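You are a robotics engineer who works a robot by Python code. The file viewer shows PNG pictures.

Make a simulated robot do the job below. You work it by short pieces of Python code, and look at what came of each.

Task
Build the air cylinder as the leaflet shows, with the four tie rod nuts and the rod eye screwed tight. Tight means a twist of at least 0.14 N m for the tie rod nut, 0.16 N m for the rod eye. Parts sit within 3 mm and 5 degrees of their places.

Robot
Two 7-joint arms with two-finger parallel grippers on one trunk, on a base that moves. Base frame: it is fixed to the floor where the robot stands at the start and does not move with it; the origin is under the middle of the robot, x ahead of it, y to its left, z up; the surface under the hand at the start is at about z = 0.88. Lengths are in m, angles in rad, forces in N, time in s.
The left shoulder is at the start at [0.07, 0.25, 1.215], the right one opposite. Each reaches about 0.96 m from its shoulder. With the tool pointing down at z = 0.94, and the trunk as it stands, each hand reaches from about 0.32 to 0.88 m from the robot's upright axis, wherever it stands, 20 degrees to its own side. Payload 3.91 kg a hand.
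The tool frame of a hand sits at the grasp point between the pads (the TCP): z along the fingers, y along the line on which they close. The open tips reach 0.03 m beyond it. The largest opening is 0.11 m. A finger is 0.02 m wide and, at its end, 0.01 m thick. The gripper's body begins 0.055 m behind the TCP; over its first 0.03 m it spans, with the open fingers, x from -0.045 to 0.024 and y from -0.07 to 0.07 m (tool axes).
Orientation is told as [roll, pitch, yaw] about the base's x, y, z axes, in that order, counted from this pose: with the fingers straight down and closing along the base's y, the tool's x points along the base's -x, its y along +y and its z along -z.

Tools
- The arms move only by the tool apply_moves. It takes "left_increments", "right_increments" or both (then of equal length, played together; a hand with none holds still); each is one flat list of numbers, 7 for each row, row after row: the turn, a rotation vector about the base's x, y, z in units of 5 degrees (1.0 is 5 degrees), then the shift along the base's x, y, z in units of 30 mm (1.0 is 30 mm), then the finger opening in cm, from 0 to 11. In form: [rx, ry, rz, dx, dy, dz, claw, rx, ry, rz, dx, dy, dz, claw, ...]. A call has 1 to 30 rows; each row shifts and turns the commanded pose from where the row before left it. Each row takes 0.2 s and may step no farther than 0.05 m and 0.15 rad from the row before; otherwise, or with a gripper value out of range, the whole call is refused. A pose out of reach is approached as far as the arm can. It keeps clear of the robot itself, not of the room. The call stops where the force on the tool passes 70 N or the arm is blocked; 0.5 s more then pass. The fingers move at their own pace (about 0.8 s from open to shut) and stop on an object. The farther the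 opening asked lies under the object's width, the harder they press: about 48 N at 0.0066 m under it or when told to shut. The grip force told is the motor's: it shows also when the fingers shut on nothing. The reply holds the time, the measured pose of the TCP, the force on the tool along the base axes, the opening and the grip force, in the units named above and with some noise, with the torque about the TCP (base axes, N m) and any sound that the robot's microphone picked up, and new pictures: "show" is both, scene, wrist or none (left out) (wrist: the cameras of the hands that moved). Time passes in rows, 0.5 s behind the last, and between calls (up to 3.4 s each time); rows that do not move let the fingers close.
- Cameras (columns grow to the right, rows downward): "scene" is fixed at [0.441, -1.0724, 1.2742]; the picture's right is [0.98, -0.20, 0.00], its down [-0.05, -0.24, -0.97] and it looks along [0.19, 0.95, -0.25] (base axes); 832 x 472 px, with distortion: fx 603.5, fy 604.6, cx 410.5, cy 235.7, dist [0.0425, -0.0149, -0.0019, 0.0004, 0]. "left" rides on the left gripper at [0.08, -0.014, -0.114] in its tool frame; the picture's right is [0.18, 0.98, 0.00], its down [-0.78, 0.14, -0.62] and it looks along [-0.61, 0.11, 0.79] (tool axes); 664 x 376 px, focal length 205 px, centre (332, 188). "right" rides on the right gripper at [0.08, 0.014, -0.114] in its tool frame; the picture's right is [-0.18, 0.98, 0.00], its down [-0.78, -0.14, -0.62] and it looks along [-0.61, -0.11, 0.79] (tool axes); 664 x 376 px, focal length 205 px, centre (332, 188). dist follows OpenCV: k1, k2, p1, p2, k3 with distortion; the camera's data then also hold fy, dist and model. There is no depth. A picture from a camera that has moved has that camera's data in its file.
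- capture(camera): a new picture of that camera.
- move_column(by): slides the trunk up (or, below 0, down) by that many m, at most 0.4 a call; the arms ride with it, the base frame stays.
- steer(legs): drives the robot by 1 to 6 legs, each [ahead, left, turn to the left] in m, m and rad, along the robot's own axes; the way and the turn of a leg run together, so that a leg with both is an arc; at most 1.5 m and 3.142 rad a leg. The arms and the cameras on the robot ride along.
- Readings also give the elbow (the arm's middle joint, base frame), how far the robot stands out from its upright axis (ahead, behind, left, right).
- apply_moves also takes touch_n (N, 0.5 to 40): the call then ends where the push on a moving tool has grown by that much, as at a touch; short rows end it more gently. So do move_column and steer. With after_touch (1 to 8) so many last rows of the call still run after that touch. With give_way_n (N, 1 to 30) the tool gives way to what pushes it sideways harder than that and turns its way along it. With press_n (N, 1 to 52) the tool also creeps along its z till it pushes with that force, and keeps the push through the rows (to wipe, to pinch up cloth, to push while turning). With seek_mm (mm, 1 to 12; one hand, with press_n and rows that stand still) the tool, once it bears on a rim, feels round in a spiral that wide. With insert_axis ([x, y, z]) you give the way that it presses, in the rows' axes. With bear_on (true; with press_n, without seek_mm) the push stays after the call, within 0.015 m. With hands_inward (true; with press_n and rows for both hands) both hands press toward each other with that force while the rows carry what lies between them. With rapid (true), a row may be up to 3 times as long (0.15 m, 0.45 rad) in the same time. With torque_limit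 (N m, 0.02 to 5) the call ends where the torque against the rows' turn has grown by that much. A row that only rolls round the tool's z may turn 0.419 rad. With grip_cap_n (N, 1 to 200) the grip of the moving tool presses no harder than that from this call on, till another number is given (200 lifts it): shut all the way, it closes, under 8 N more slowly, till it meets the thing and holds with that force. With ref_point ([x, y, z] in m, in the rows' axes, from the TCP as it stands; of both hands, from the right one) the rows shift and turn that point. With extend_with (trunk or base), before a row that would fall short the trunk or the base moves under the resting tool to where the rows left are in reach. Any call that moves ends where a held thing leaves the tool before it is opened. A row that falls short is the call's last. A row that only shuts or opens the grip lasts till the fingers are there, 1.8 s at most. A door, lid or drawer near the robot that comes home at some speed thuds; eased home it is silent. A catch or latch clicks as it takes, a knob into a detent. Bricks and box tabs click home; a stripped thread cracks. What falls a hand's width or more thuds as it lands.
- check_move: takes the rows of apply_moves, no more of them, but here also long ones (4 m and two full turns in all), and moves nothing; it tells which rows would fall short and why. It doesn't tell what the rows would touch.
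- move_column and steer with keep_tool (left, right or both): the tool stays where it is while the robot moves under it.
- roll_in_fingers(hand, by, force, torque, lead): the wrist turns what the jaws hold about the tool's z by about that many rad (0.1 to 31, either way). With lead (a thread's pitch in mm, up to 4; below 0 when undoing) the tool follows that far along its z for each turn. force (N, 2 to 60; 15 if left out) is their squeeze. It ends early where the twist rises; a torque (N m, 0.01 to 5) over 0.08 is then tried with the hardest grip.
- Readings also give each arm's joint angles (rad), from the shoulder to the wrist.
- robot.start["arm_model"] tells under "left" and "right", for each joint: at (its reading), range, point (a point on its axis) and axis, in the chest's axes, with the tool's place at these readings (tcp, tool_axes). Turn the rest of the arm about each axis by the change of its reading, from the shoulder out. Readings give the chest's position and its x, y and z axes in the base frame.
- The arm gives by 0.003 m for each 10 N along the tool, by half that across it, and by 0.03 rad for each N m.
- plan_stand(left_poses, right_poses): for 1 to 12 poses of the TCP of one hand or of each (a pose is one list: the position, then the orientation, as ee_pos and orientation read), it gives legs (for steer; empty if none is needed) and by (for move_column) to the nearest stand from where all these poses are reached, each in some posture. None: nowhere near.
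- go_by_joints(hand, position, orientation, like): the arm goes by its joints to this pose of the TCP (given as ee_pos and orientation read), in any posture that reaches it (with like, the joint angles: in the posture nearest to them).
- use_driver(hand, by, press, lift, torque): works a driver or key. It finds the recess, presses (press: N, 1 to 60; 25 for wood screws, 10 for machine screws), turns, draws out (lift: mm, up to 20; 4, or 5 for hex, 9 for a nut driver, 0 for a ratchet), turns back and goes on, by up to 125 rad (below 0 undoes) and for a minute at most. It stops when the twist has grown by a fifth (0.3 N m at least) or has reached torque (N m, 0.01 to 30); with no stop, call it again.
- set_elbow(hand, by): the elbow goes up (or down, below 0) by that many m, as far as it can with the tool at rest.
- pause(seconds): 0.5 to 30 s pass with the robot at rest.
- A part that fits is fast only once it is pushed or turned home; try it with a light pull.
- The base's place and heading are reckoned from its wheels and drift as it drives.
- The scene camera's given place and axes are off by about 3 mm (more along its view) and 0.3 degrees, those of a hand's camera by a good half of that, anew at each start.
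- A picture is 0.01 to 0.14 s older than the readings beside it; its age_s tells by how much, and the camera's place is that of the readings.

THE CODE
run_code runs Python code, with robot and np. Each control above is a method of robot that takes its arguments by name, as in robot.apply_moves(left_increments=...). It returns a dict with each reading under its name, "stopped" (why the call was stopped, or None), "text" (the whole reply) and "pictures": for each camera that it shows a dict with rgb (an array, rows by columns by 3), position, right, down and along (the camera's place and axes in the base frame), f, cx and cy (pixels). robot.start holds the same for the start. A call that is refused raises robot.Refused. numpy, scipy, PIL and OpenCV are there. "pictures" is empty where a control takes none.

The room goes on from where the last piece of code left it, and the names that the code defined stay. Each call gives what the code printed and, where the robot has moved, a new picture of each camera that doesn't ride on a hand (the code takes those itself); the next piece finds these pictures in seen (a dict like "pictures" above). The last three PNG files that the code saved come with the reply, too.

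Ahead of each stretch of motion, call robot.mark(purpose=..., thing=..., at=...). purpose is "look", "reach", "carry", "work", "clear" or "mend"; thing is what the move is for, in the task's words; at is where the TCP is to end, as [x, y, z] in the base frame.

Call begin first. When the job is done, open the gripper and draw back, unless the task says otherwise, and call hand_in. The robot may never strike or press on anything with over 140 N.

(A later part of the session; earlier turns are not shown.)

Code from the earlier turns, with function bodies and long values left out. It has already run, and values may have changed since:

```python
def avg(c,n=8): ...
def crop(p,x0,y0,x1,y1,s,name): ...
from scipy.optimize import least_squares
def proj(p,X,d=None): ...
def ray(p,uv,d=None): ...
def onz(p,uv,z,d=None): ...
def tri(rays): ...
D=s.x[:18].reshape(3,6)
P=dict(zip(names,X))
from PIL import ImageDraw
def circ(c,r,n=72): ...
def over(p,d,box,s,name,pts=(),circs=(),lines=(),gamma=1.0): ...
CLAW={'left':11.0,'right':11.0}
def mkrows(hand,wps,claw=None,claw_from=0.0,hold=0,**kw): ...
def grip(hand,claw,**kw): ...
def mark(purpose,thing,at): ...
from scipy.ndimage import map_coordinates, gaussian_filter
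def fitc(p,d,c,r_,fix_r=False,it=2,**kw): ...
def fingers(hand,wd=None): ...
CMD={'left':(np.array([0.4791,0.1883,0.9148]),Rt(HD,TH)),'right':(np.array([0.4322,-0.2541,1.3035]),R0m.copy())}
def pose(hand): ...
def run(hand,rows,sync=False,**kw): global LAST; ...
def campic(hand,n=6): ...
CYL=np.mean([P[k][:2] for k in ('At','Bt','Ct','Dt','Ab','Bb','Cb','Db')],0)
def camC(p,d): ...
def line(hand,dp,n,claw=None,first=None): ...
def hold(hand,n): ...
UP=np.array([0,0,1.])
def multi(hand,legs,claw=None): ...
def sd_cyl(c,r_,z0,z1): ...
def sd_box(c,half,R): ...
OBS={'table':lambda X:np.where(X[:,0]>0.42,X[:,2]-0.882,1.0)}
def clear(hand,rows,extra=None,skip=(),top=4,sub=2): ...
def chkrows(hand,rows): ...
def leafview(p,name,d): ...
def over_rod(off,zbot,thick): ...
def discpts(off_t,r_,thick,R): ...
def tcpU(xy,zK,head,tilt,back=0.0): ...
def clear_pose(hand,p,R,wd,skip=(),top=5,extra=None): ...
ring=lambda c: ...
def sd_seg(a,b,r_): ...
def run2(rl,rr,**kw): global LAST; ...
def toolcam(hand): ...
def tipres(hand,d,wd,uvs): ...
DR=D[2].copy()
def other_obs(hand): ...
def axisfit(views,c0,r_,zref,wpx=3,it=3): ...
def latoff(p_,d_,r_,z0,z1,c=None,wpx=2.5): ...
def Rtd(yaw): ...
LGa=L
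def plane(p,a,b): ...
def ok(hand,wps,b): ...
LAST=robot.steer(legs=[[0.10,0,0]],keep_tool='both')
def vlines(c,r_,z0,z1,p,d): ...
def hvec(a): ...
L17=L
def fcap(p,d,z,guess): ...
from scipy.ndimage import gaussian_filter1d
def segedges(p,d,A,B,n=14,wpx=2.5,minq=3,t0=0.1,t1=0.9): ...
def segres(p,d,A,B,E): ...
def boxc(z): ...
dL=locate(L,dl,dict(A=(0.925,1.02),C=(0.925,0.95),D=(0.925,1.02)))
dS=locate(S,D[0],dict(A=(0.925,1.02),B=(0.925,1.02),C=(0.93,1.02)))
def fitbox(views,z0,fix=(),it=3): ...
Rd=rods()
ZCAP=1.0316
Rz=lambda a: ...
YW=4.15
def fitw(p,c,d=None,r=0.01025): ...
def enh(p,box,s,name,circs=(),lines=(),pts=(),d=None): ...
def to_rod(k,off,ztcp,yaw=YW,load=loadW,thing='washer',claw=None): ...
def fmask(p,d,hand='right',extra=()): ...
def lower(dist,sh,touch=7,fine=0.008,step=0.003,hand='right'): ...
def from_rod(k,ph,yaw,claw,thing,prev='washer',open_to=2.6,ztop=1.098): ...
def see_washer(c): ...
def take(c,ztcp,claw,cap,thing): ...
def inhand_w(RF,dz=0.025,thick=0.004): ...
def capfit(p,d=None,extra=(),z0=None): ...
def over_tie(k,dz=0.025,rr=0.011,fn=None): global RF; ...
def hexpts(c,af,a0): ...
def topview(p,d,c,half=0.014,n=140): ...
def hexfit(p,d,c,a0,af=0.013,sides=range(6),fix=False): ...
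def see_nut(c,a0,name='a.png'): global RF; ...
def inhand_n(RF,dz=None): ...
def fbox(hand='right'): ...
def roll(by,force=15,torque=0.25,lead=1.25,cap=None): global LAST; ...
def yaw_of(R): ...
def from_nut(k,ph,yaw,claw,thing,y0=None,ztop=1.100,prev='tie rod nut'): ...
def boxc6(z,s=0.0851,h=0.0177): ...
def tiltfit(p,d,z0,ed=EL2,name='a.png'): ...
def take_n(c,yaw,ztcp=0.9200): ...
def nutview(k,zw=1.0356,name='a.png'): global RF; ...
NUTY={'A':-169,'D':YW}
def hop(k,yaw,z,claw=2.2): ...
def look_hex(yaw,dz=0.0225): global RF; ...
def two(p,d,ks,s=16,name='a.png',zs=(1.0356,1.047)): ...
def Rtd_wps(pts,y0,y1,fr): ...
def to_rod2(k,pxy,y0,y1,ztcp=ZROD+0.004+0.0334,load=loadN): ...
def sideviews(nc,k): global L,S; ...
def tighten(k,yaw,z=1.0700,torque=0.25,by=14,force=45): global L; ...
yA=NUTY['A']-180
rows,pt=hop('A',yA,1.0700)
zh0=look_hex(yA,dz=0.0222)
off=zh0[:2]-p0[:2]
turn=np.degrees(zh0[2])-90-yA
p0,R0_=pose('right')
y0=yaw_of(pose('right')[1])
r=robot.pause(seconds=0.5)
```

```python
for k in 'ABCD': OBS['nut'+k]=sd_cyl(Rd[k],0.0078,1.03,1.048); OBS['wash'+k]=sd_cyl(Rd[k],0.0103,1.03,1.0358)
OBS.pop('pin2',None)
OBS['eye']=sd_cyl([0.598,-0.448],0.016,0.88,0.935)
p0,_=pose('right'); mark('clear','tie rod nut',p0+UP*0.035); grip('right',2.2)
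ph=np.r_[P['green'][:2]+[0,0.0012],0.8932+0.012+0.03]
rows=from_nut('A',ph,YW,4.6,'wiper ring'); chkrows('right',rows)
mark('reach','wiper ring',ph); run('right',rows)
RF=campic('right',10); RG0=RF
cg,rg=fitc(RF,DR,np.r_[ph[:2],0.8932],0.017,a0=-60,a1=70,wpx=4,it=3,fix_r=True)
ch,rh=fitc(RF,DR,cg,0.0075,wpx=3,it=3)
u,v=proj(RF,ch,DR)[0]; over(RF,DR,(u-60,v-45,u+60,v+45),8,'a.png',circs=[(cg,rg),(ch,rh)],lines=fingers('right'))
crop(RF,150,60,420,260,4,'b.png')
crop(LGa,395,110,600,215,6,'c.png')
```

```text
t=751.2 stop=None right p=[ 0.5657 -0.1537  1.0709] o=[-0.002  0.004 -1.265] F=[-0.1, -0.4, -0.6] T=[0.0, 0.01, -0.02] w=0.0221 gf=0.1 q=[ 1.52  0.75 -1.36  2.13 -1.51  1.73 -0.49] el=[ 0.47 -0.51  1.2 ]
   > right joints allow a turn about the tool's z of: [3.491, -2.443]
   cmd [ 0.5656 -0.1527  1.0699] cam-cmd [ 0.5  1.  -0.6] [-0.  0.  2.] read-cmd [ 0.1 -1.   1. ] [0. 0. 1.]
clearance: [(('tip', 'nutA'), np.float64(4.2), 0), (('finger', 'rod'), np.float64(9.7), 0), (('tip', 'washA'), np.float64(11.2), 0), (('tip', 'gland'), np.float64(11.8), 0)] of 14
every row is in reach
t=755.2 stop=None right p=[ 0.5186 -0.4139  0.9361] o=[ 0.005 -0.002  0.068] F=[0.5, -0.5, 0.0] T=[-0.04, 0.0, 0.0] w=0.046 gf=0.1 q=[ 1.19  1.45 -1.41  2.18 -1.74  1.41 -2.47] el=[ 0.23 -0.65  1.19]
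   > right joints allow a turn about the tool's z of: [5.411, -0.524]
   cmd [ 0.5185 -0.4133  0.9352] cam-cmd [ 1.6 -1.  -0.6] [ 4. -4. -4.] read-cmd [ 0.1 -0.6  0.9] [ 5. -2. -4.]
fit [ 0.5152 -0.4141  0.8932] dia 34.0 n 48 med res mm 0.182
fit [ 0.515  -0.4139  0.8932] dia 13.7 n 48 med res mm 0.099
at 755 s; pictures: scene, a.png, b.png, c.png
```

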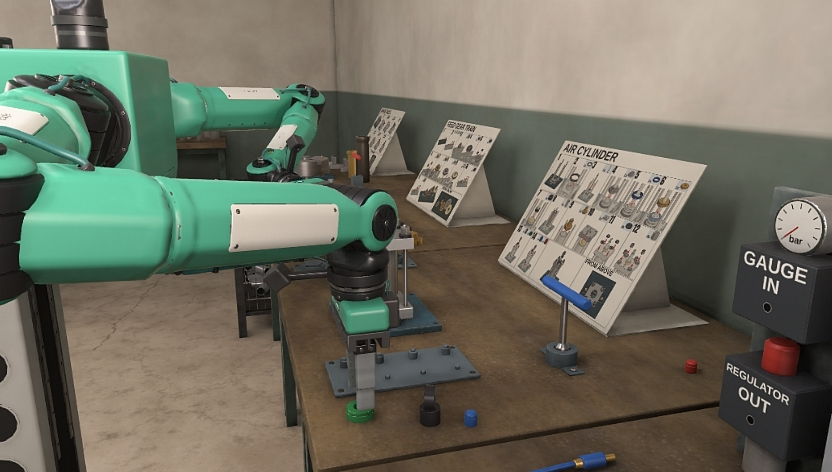

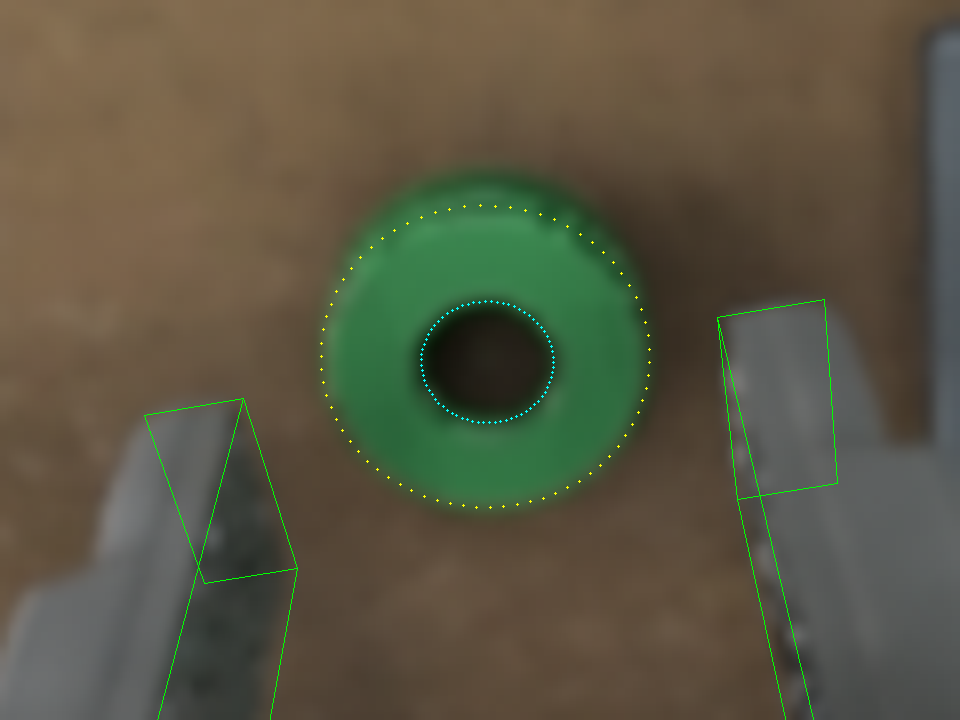

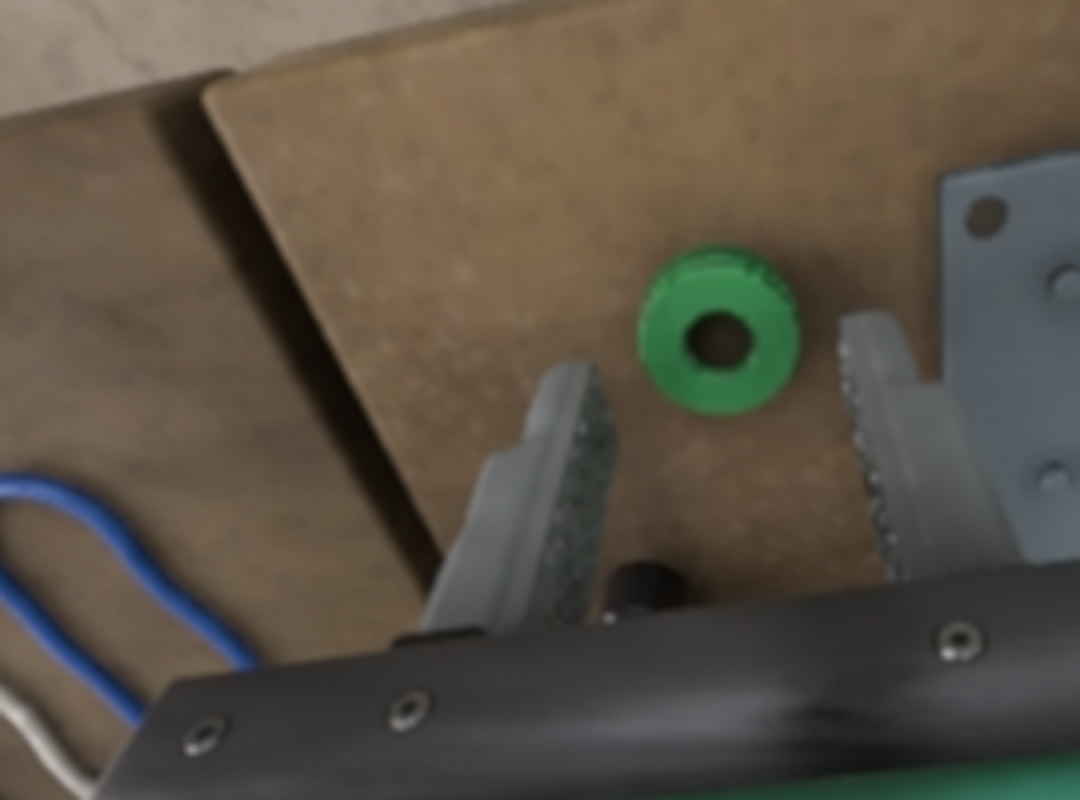

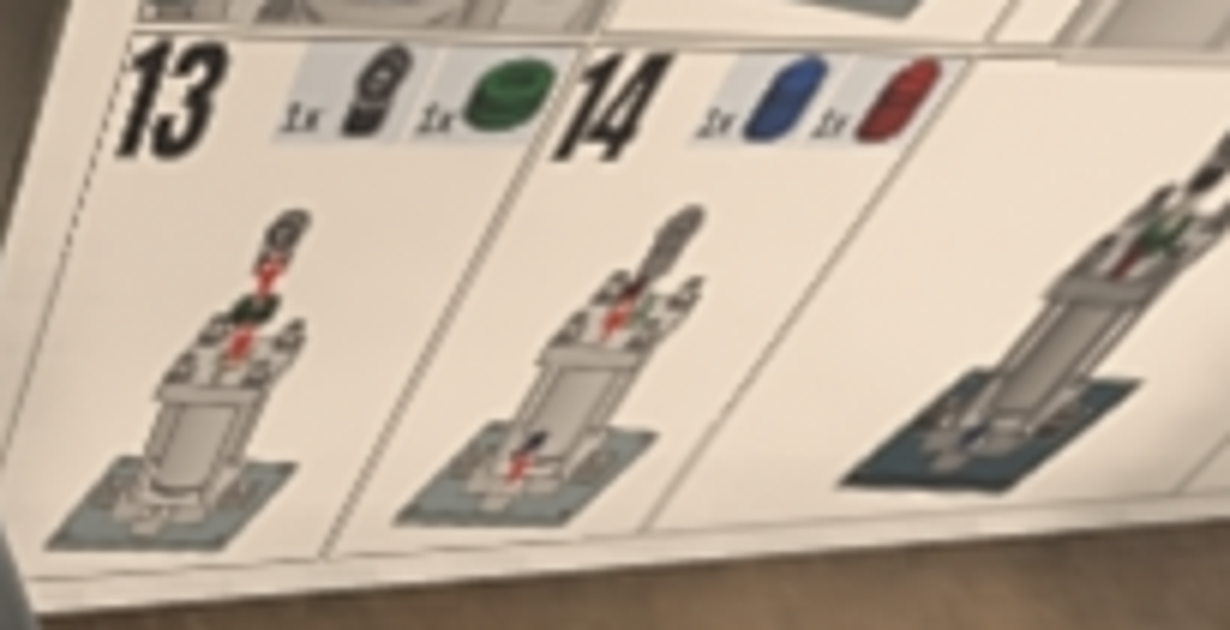

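```python
take(np.array([0.5149,-0.4141]),0.9150,2.4,45,'wiper ring')
RF=campic('right',10); p0,R0_=pose('right')
for z in (0.893,0.895):
    ch,rh=fitc(RF,DR,np.r_[p0[:2],z],0.007,wpx=3,it=3); cg,rg=fitc(RF,DR,ch,0.017,a0=-55,a1=55,wpx=3,it=3,fix_r=True); print(R0_.T@(ch-p0)*1000)
cb,_=fitc(RF,DR,np.r_[ch[:2],0.882],0.017,a0=130,a1=235,wpx=3,it=3,fix_r=True,ch=(0,-1,0)); print('bottom',R0_.T@(cb-p0)*1000)
u,v=proj(RF,ch,DR)[0]; over(RF,DR,(u-50,v-45,u+50,v+35),9,'a.png',circs=[(cg,rg),(ch,rh),(cb,0.017)],lines=fingers('right'))
```

```text
t=756.3 stop=None right p=[ 0.5148 -0.4138  0.9155] o=[0.005 0.    0.068] F=[-0.7, 0.6, -0.3] T=[-0.02, -0.01, 0.01] w=0.046 gf=0.1 q=[ 1.15  1.45 -1.44  2.17 -1.78  1.36 -2.47] el=[ 0.23 -0.65  1.19]
   > right joints allow a turn about the tool's z of: [5.411, -0.524]
   cmd [ 0.5149 -0.4141  0.915 ] cam-cmd [ 1.5  0.3 -0.9] [ 4. -4. -4.] read-cmd [-0.1  0.3  0.5] [ 5.  0. -4.]
t=756.9 stop=None right p=[ 0.5149 -0.4135  0.9155] o=[ 0.006 -0.001  0.068] F=[-0.6, -0.5, -0.1] T=[0.0, -0.02, -0.02] w=0.033 gf=42.6 q=[ 1.15  1.45 -1.44  2.17 -1.77  1.36 -2.47] el=[ 0.23 -0.64  1.18]
   > right joints allow a turn about the tool's z of: [5.411, -0.524]
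   cmd [ 0.5149 -0.4141  0.915 ] cam-cmd [ 1.7  0.7 -1. ] [ 5. -3. -4.] read-cmd [0.  0.6 0.5] [ 6. -1. -4.]
fit [ 0.5153 -0.4137  0.893 ] dia 13.9 n 48 med res mm 0.088
fit [ 0.5157 -0.4141  0.893 ] dia 34.0 n 48 med res mm 0.099
[-0.4587  0.3665 22.    ]
fit [ 0.5141 -0.4136  0.895 ] dia 13.71 n 48 med res mm 0.089
fit [ 0.5142 -0.414   0.895 ] dia 34.0 n 48 med res mm 0.097
[ 0.7152  0.5858 20.    ]
fit [ 0.5158 -0.4136  0.882 ] dia 34.0 n 19 med res mm 0.1
bottom [-0.9202  0.4725 33.    ]
at 757 s; pictures: scene, a.png
```

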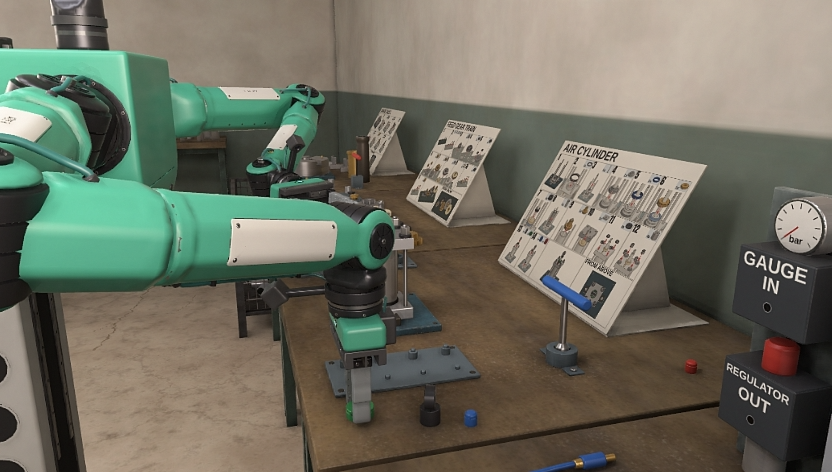

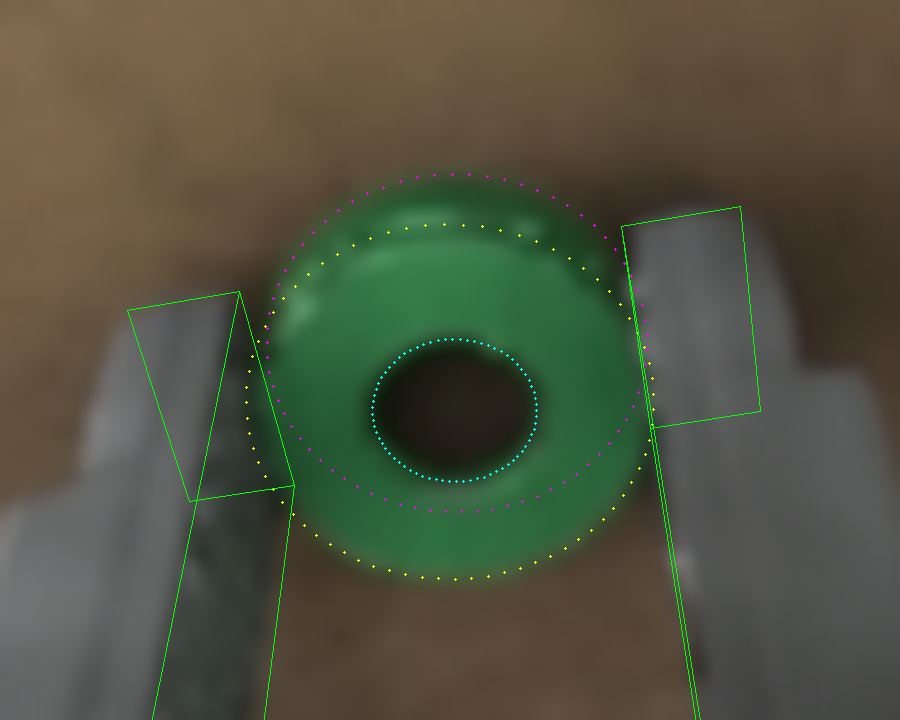

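```python
loadG=np.array([[0.0168*np.cos(a),0.0168*np.sin(a),z] for a in np.linspace(0,6.28,24) for z in (0.0215,0.033)])
p0,_=pose('right'); pt=np.r_[CYL+[-0.0008,0.0005],1.1135]
rows=multi('right',[([(p0+UP*0.07,None),(np.array([0.575,-0.215,1.125]),None),(np.r_[pt[:2],1.148],None),(np.r_[pt[:2],1.124],None)],dict(v=0.038,blend=0.025)),([(pt,None)],dict(v=0.01))])
clear('right',rows,extra=loadG,skip=('table','tray'))
mark('carry','wiper ring',pt); run('right',rows)
RF=campic('right',10); p0,R0_=pose('right'); wc=p0+R0_@np.array([-0.0003,0.0003,0.0215])
zc,EE=capfit(RF,extra=[circ(wc,0.018),circ(wc-UP*0.012,0.018)]+[np.r_[circ(np.r_[Rd[j],ZCAP+0.004],0.0105),circ(np.r_[Rd[j],1.048],0.008)] for j in 'ABCD'])
print('ring - cap centre',(wc[:2]-zc[:2])*1000)
u,v=proj(RF,wc,DR)[0]; o=boxc(zc)
over(RF,DR,(u-70,v-110,u+70,v+35),6.5,'a.png',circs=[(wc,0.007),(np.r_[wc[:2],1.04],0.0125),(np.r_[wc[:2],1.085],0.0045)],lines=[[o['Ct'],o['At'],o['Bt'],o['Dt'],o['Ct']]]+vlines(wc,0.007,1.04,1.0695,RF,DR))
L=campic('left',8); S=avg('scene',12)
over(L,dL,(305,35,375,125),11,'b.png',lines=fbox()+vlines(wc,0.007,1.04,1.0695,L,dL),circs=[(wc,0.0167),(wc-UP*0.0115,0.0167)])
over(S,dS,(360,185,405,245),16,'c.png',lines=vlines(wc,0.007,1.04,1.0695,S,dS),circs=[(wc,0.0167),(wc-UP*0.0115,0.0167)])
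```

```text
clearance: [(('load', 'rod'), np.float64(8.9), 15), (('tip', 'rod'), np.float64(10.0), 16), (('finger', 'rod'), np.float64(28.3), 16), (('tip', 'tieC'), np.float64(36.9), 16)] of 17
t=761.5 stop=None right p=[ 0.593  -0.1178  1.1154] o=[ 0.006 -0.003  0.068] F=[0.8, -1.2, 0.0] T=[-0.03, -0.02, 0.01] w=0.033 gf=42.1 q=[ 1.68  0.64 -1.44  2.   -1.41  1.71 -1.83] el=[ 0.5  -0.47  1.25]
   > right joints allow a turn about the tool's z of: [4.887, -1.047]
   cmd [ 0.5937 -0.1165  1.1135] cam-cmd [1.  0.1 1.1] [ 6. -3. -6.] read-cmd [-0.7 -1.3  1.9] [ 6. -3. -4.]
cap off [-1.75  0.46] yaw -0.13 dz -0.58 [(61, 0.1), (42, 0.0), (24, -0.0), (0, None)]
ring - cap centre [1.2235 0.357 ]
at 761 s; pictures: scene, a.png, b.png, c.png
```

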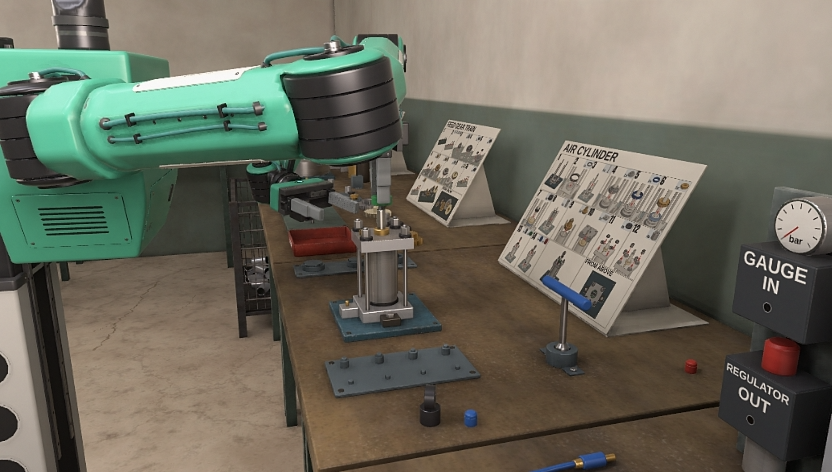

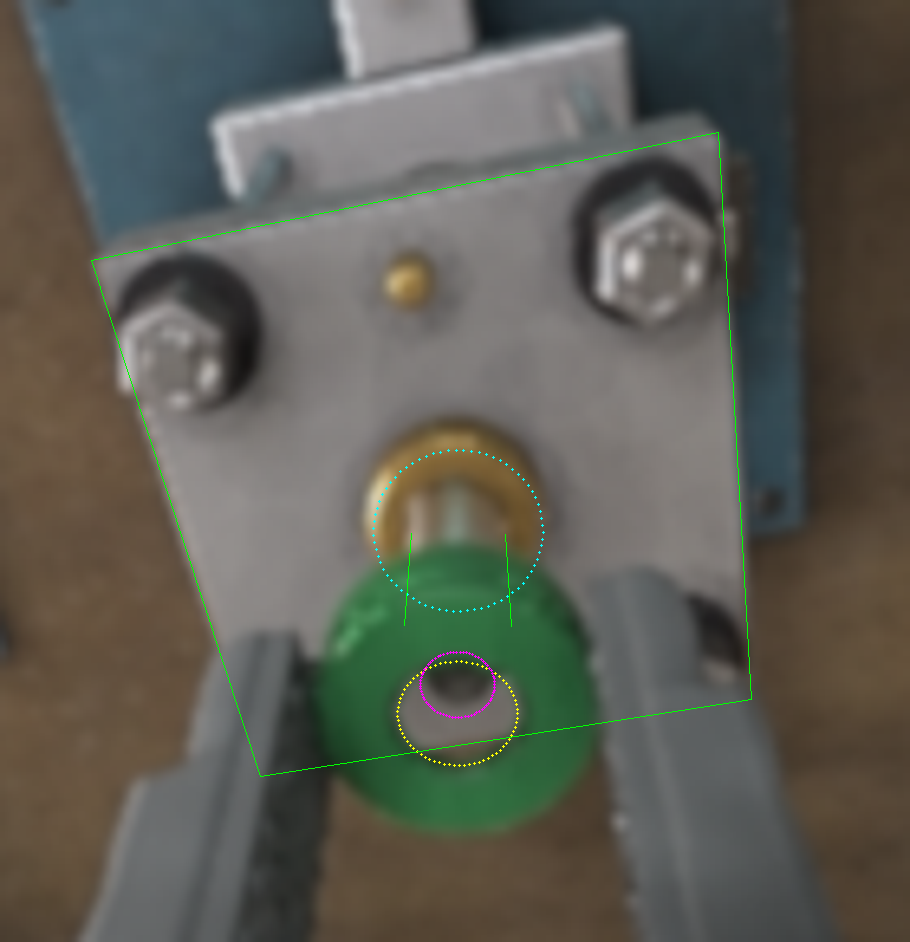

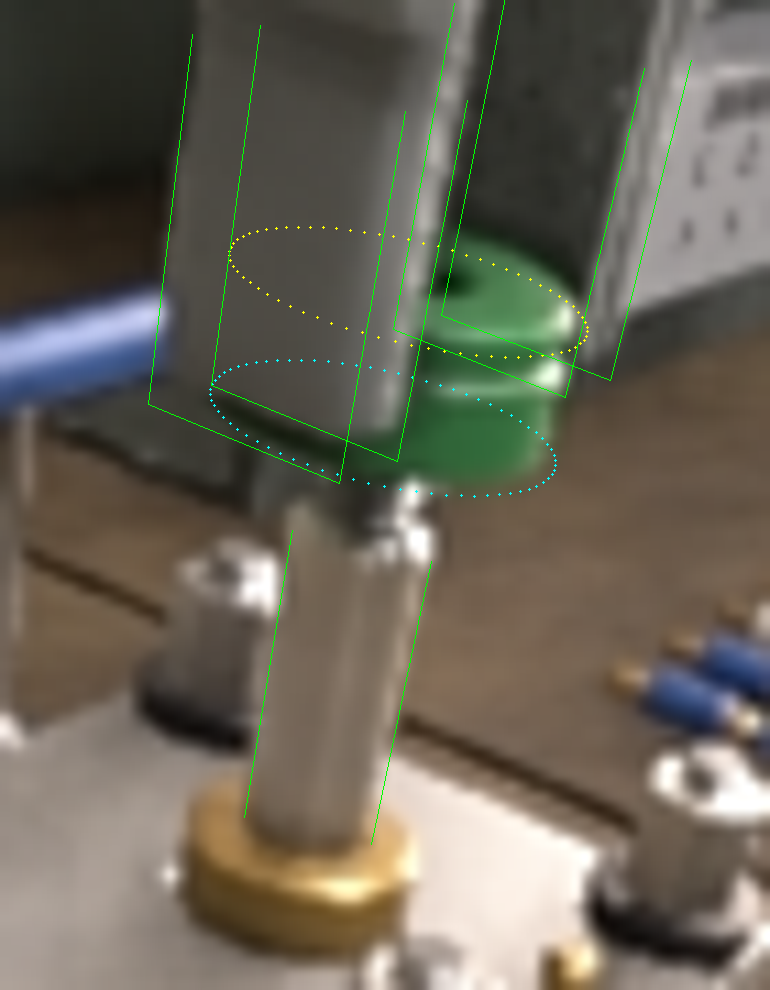

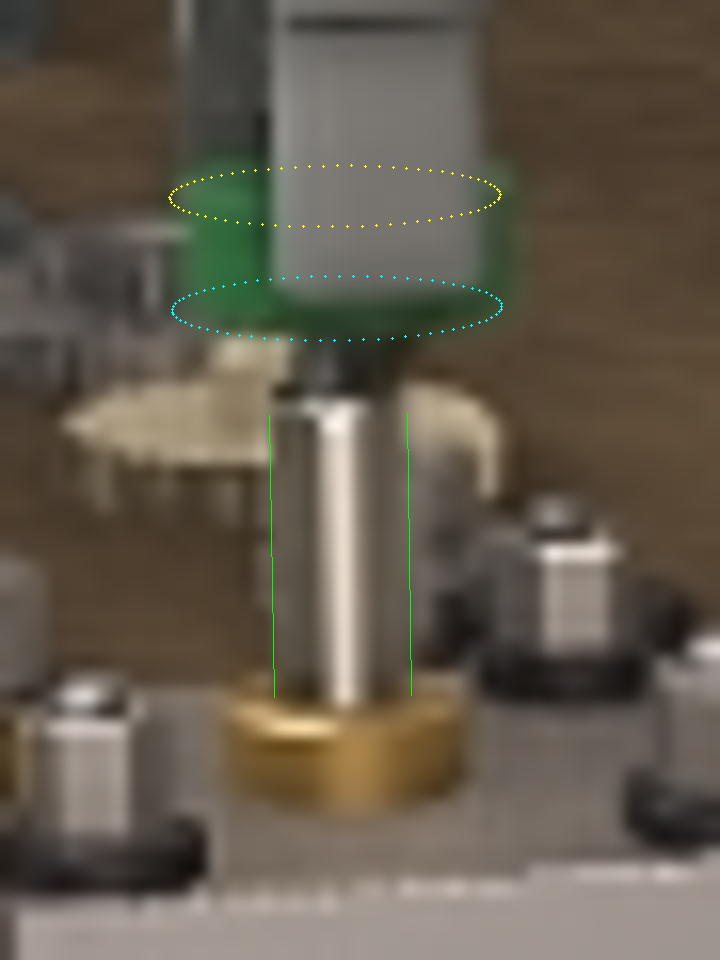

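```python
p0,R0_=pose('right'); mark('carry','wiper ring',np.r_[p0[:2]+[-0.0012,-0.0003],1.0646])
st=[0.002]*3+[0.004]*3+[0.0017]*4+[0.0045]*3+[0.0015]*8
rows=np.array([[0,0,0,0,0,-s/0.03,CLAW['right']] for s in st]); rows[0,3:5]=np.array([-0.0012,-0.0003])/0.03
run('right',rows,touch_n=5)
if LAST['stopped']: CMD['right']=(np.r_[p0[:2]+[-0.0012,-0.0003],CMD['right'][0][2]],R0_)
print(CMD['right'][0])
L=campic('left',8); S=avg('scene',12)
over(L,dL,(300,55,370,140),11,'b.png',circs=[(np.r_[CYL,1.0316],0.0167)])
over(S,dS,(360,195,405,250),16,'c.png',circs=[(np.r_[CYL,1.0316],0.0167)])
```

```text
t=766.5 stop=stopped in row 21 (right hand): the force on the tool changed by as much as was asked; the commanded pose now lies on the row's line, as far along as the tool got right p=[ 0.5912 -0.1171  1.0664] o=[ 0.009 -0.002  0.068] F=[0.9, 3.2, -0.5] T=[0.08, -0.02, 0.0] w=0.033 gf=42.6 q=[ 1.61  0.65 -1.48  2.03 -1.5   1.65 -1.83] el=[ 0.5  -0.48  1.22]
   > right joints allow a turn about the tool's z of: [4.887, -1.047]
   > heard: snap
   > stopped in row 21 (right hand): the force on the tool changed by as much as was asked; the commanded pose now lies on the row's line, as far along as the tool got
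   cmd [ 0.5925 -0.1168  1.0632] cam-cmd [0.  1.5 1.5] [ 8. -4. -4.] read-cmd [-1.3 -0.3  3.2] [ 9. -1. -4.]
   resynced [ 0.5919 -0.1162  1.0656]
[ 0.5925 -0.1168  1.0656]
at 766 s; pictures: scene, b.png, c.png
```

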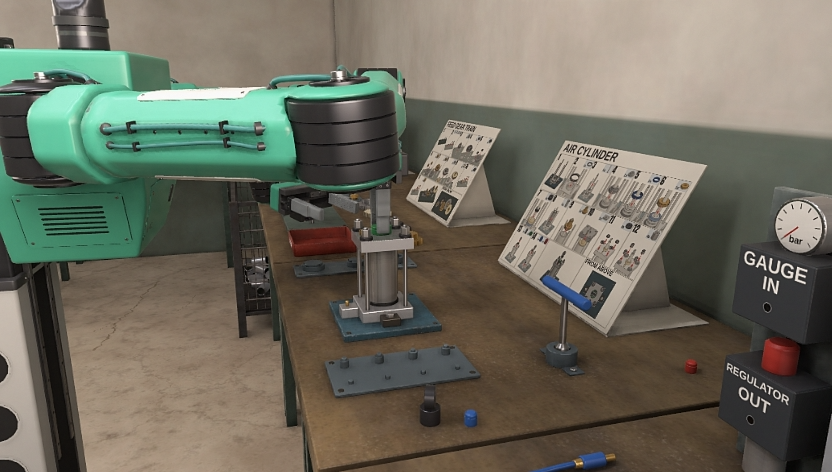

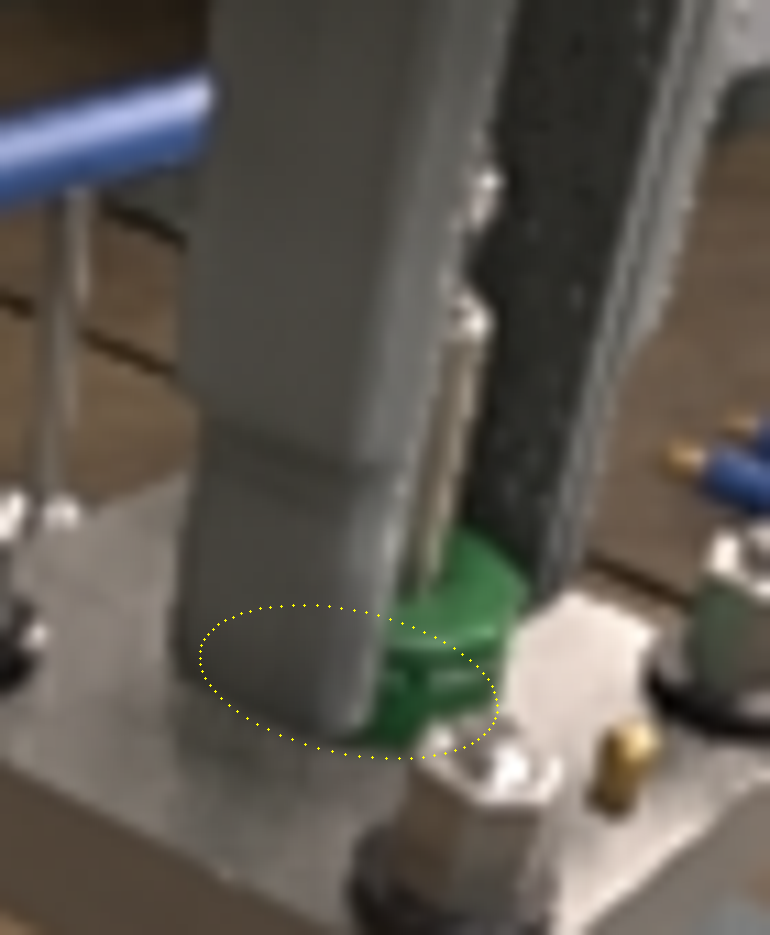

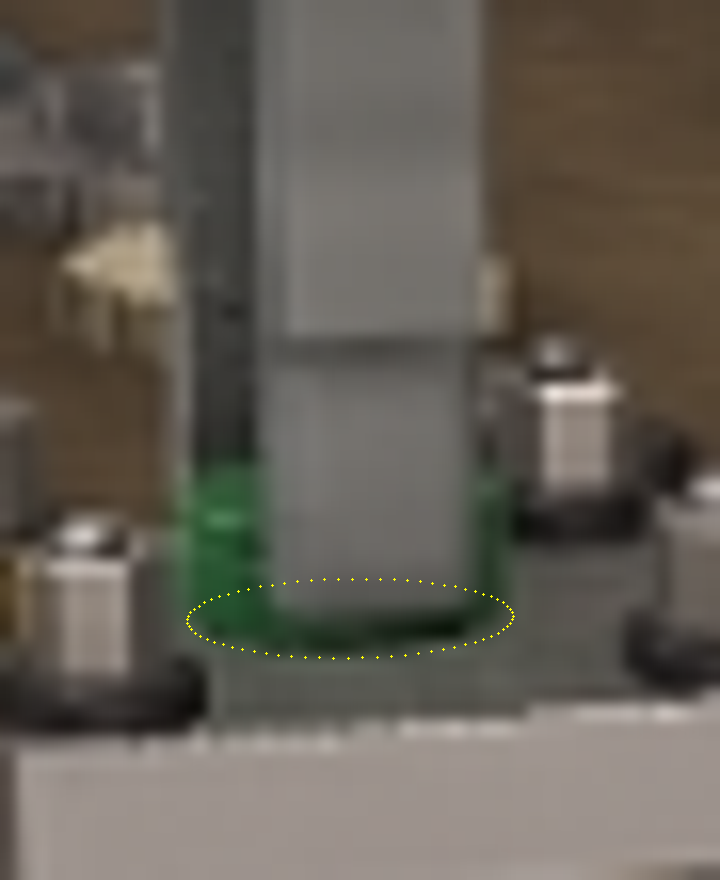

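```python
p0,_=pose('right'); mark('work','wiper ring',p0+UP*0.002)
run('right',np.r_[line('right',[0,0.0004,0.0022],2),hold('right',2)])
S=avg('scene',12)
over(S,dS,(360,195,405,250),16,'c.png',circs=[(np.r_[CYL,1.0316],0.0167)])
# where the rod eye stands
crop(S,405,375,485,435,12,'a.png')
crop(L17,380,100,410,145,20,'b.png')
```

```text
t=767.3 stop=None right p=[ 0.5912 -0.1171  1.0664] o=[ 0.009 -0.002  0.068] F=[0.2, 2.5, -4.3] T=[0.17, -0.06, 0.02] w=0.033 gf=42.5 q=[ 1.61  0.65 -1.48  2.03 -1.5   1.65 -1.83] el=[ 0.5  -0.48  1.22]
   > right joints allow a turn about the tool's z of: [4.887, -1.047]
   cmd [ 0.5925 -0.1164  1.0678] cam-cmd [ 0.   1.1 -3. ] [ 8. -3. -4.] read-cmd [-1.3 -0.7 -1.4] [ 9. -1. -4.]
at 767 s; pictures: scene, c.png, a.png, b.png
```

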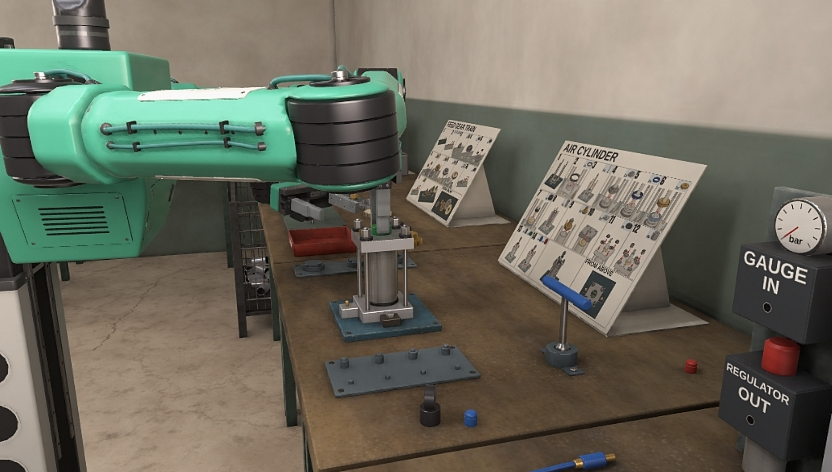

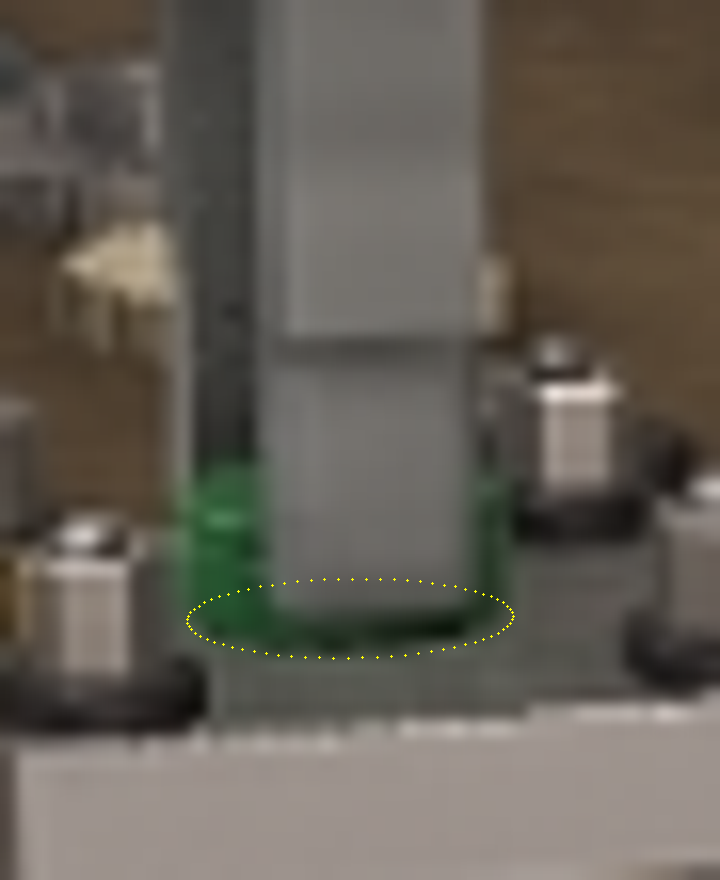

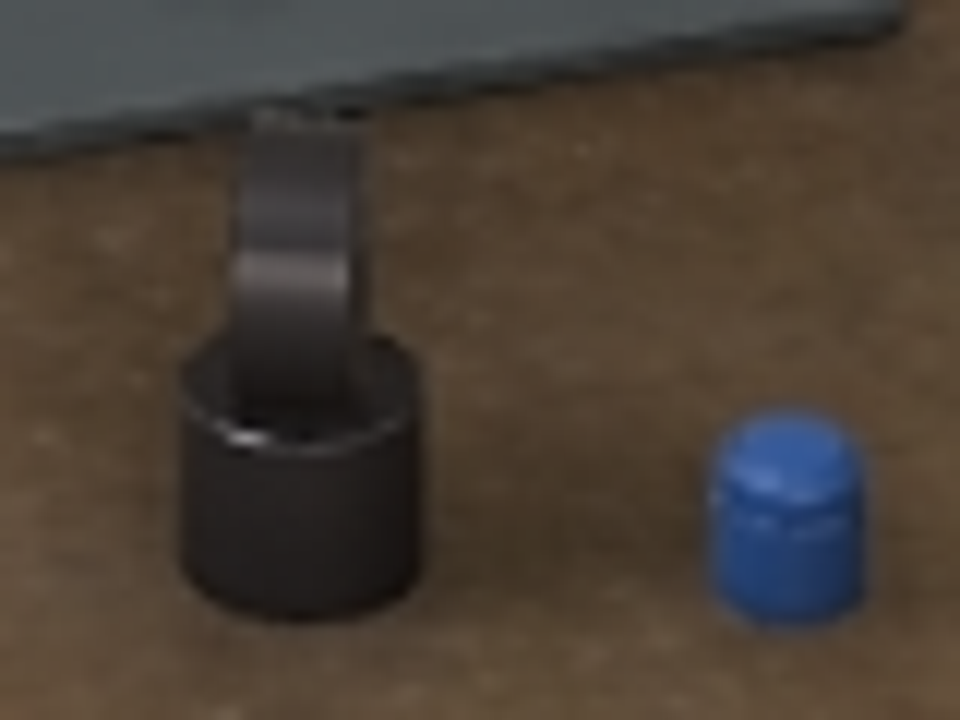

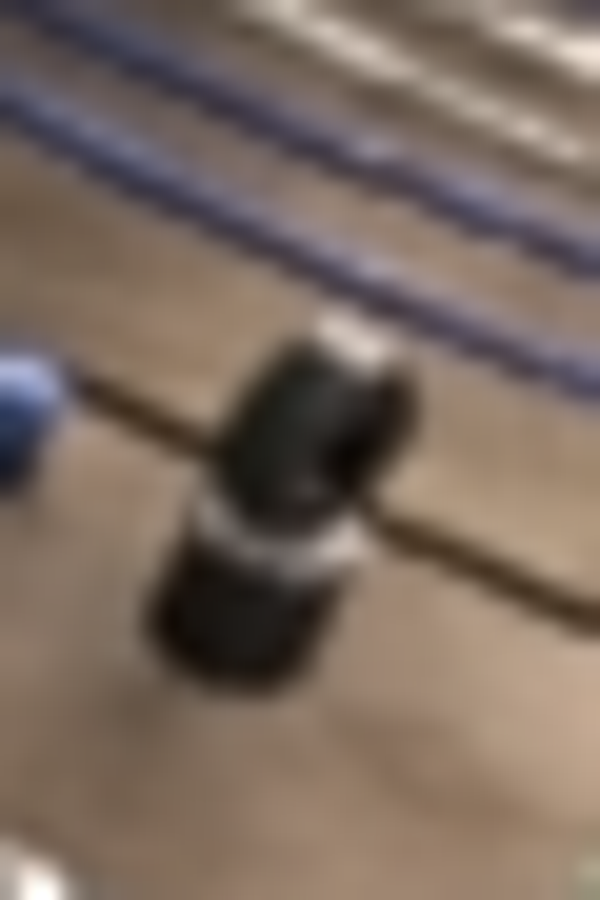

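```python
E0=tri([ray(S,(405+302/12,375+388/12),D[0]),ray(L17,(380+275/20,100+520/20),dL)]); print(E0, onz(S,(405+302/12,375+553/12),0.882,D[0]))
OBS['wiper']=sd_cyl(CYL,0.0168,1.03,1.0445); OBS['eye']=sd_cyl(E0[:2],0.016,0.88,0.934)
p0,R0_=pose('right'); mark('clear','wiper ring',np.r_[p0[:2],1.13])
run('right',np.array([[0,0,0,0,0,-0.0018/0.03,4.2],[0,0,0,0,0,0,4.2]]))
YE=-104; ph=np.r_[E0[:2],0.934+0.012+0.03]
pts=[np.r_[p0[:2],1.142],np.array([0.597,-0.23,1.135]),ph+UP*0.05,ph]
rows=mkrows('right',Rtd_wps(pts,YW,YE,(0.05,0.4,1,1)),claw=3.0,claw_from=0.5,v=0.038,w=0.142,blend=0.025); clear('right',rows); chkrows('right',rows)
mark('reach','rod eye',ph); run('right',rows)
RF=campic('right',10); RE0=RF
u,v=proj(RF,np.r_[E0[:2],0.91],DR)[0]; enh(RF,(u-55,v-45,u+55,v+45),9,'a.png',lines=fingers('right'),circs=[(E0,0.0124),(np.r_[E0[:2],0.882],0.0124)])
L=campic('left',8); crop(L,280,40,420,150,7,'b.png')
```

```text
[ 0.5986 -0.4468  0.9003] [ 0.5977 -0.4469  0.882 ]
t=768.2 stop=None right p=[ 0.5914 -0.1175  1.0666] o=[0.    0.001 0.067] F=[0.8, 0.3, -0.5] T=[-0.01, 0.0, 0.01] w=0.0418 gf=0.2 q=[ 1.61  0.65 -1.48  2.03 -1.5   1.66 -1.83] el=[ 0.5  -0.48  1.22]
   > right joints allow a turn about the tool's z of: [4.887, -1.047]
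   cmd [ 0.5925 -0.1164  1.066 ] cam-cmd [ 0.2 -0.8 -1.1] [-1.  3. -4.] read-cmd [-1.1 -1.1  0.6] [-0.  1. -5.]
clearance: [(('tip', 'wiper'), np.float64(4.4), 0), (('tip', 'gland'), np.float64(9.1), 0), (('tip', 'frontcap'), np.float64(11.8), 0), (('tip', 'nutA'), np.float64(11.8), 0)] of 18
every row is in reach
t=772.8 stop=None right p=[ 0.597 -0.447  0.978] o=[ 0.003  0.004 -1.818] F=[0.2, -0.3, -0.5] T=[0.0, 0.01, 0.01] w=0.03 gf=0.0 q=[ 1.48  1.35 -1.58  1.94 -1.63  1.48 -0.73] el=[ 0.28 -0.64  1.2 ]
   > right joints allow a turn about the tool's z of: [3.665, -2.269]
   cmd [ 0.5986 -0.4468  0.976 ] cam-cmd [-0.3  1.4  0.8] [ 2. -4. -4.] read-cmd [-1.6 -0.2  2. ] [ 3. -4. -3.]
at 773 s; pictures: scene, a.png, b.png
```

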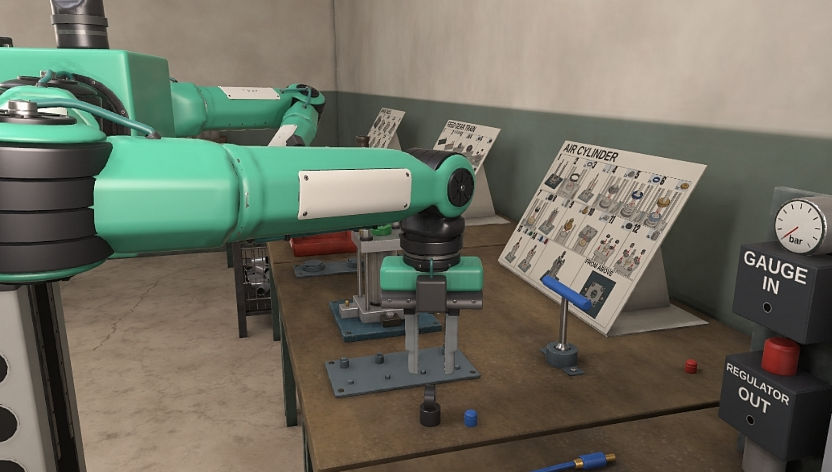

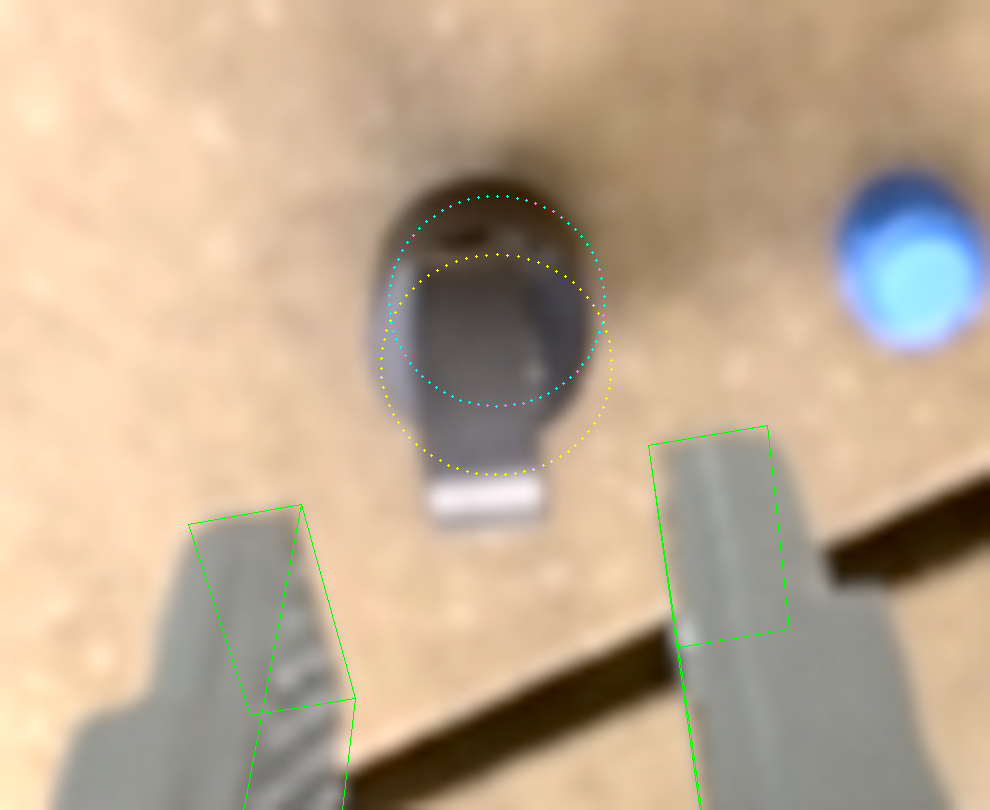

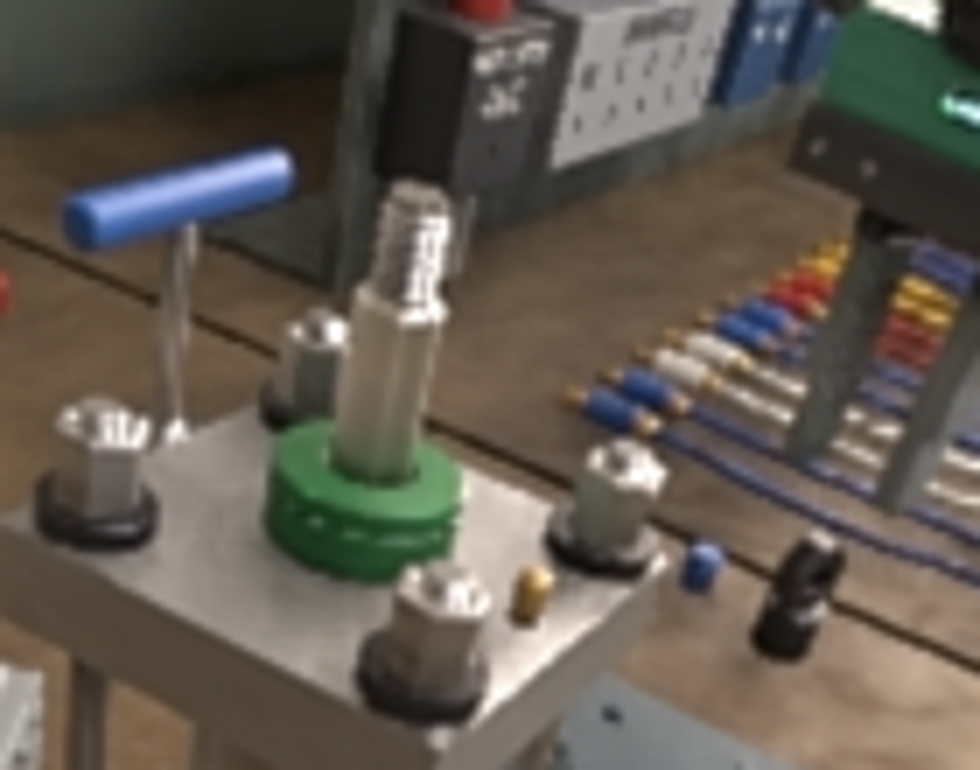

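```python
def eyeparts(z,zb=0.882):
    x,y,ya,rb,hb,Rr,zc,t=z; a=np.linspace(0,2*np.pi,60,endpoint=False)
    base=np.concatenate([np.c_[x+rb*np.cos(a),y+rb*np.sin(a),np.full(60,zb+h)] for h in (0,hb)])
    e=np.array([np.cos(ya),np.sin(ya),0]); n=np.array([-e[1],e[0],0])
    ring=np.concatenate([np.array([x,y,zb+zc])+np.outer(Rr*np.cos(a),e)+np.outer(Rr*np.sin(a),UP)+s*t/2*n for s in (-1,1)])
    return base,ring
def sdpoly(poly,E):
    a=poly; b=np.roll(poly,-1,0); t=b-a; L_=np.linalg.norm(t,axis=1); ok_=L_>1e-6; a,t,L_=a[ok_],t[ok_],L_[ok_]
    n=np.c_[t[:,1],-t[:,0]]/L_[:,None]
    if ((poly.mean(0)-a)*n).sum(1).mean()>0: n=-n
    return ((E[:,None,:]-a[None])*n[None]).sum(2).max(1)
from scipy.spatial import ConvexHull
def hulls(p,d,z,zb=0.882):
    out=[]
    for X in eyeparts(z,zb):
        uv=proj(p,X,d); out.append(uv[ConvexHull(uv).vertices])
    return out
def silh_edges(p,d,z,zb,w):
    H=hulls(p,d,z,zb); out=[]; img=p['rgbf']
    for i,h in enumerate(H):
        c=h.mean(0); per=np.r_[h,h[:1]]; s=np.r_[0,np.cumsum(np.linalg.norm(np.diff(per,axis=0),axis=1))]
        for q in np.arange(0,s[-1],1.5):
            u=np.array([np.interp(q,s,per[:,k]) for k in (0,1)]); t=np.array([np.interp((q+.3)%s[-1],s,per[:,k]) for k in (0,1)])-u; t/=np.linalg.norm(t); nn=np.array([t[1],-t[0]])
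            if nn@(u-c)<0: nn=-nn
            if sdpoly(H[1-i],u[None])[0]<1.0: continue
            ss=np.arange(-w-1,w+1.01,0.1); qq=u+np.outer(ss,nn)-0.5
            prof=map_coordinates(img[...,0]-0.5*img[...,2],[qq[:,1],qq[:,0]],order=1); g=gaussian_filter1d(prof,5,order=1)[10:-10]*10; j=np.argmax(g)
            if 0<j<len(g)-1 and g[j]>2: out.append(u+nn*ss[10+j])
    return np.array(out)
S=avg('scene',16)
z=np.array([0.597,-0.4455,np.radians(76),0.0122,0.0195,0.0145,0.033,0.012,0,0])
for it in range(4):
    zz=lambda q,i:np.r_[q[:2]+(q[8:10] if i else 0),q[2:8]]
    V=[(RF,DR),(S,D[0])]; EE=[silh_edges(p,d,zz(z,i),0.882,3 if it<2 else 1.5) for i,(p,d) in enumerate(V)]
    f=lambda q:np.concatenate([np.minimum(*[sdpoly(h,E) for h in hulls(p,d,zz(q,i))])/0.3 for i,((p,d),E) in enumerate(zip(V,EE))]+[q[8:10]/0.001])
    z=least_squares(f,z,loss='soft_l1',x_scale=[1e-3,1e-3,.1]+[1e-3]*7,diff_step=1e-4).x
print(z[:2],np.degrees(z[2]),(z[3:]*1000).round(2)); ZE=z.copy()
for (p,d),nm,i in zip(V,('a.png','b.png'),(0,1)):
    u,v=proj(p,np.r_[z[:2],0.905],d)[0]; x0,y0=int(u-30),int(v-32); im=enh(p,(x0,y0,x0+60,y0+64),13,None,d=d); dr=ImageDraw.Draw(im)
    for h in hulls(p,d,zz(z,i)): dr.line([tuple((q-[x0,y0])*13) for q in np.r_[h,h[:1]]],fill=(255,0,0))
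    im.save(nm)
```

```text
[ 0.5982 -0.4434] 71.7436889010562 [12.01 19.17 10.59 38.16 12.04 -0.89 -4.29]
at 773 s; pictures: a.png, b.png
```

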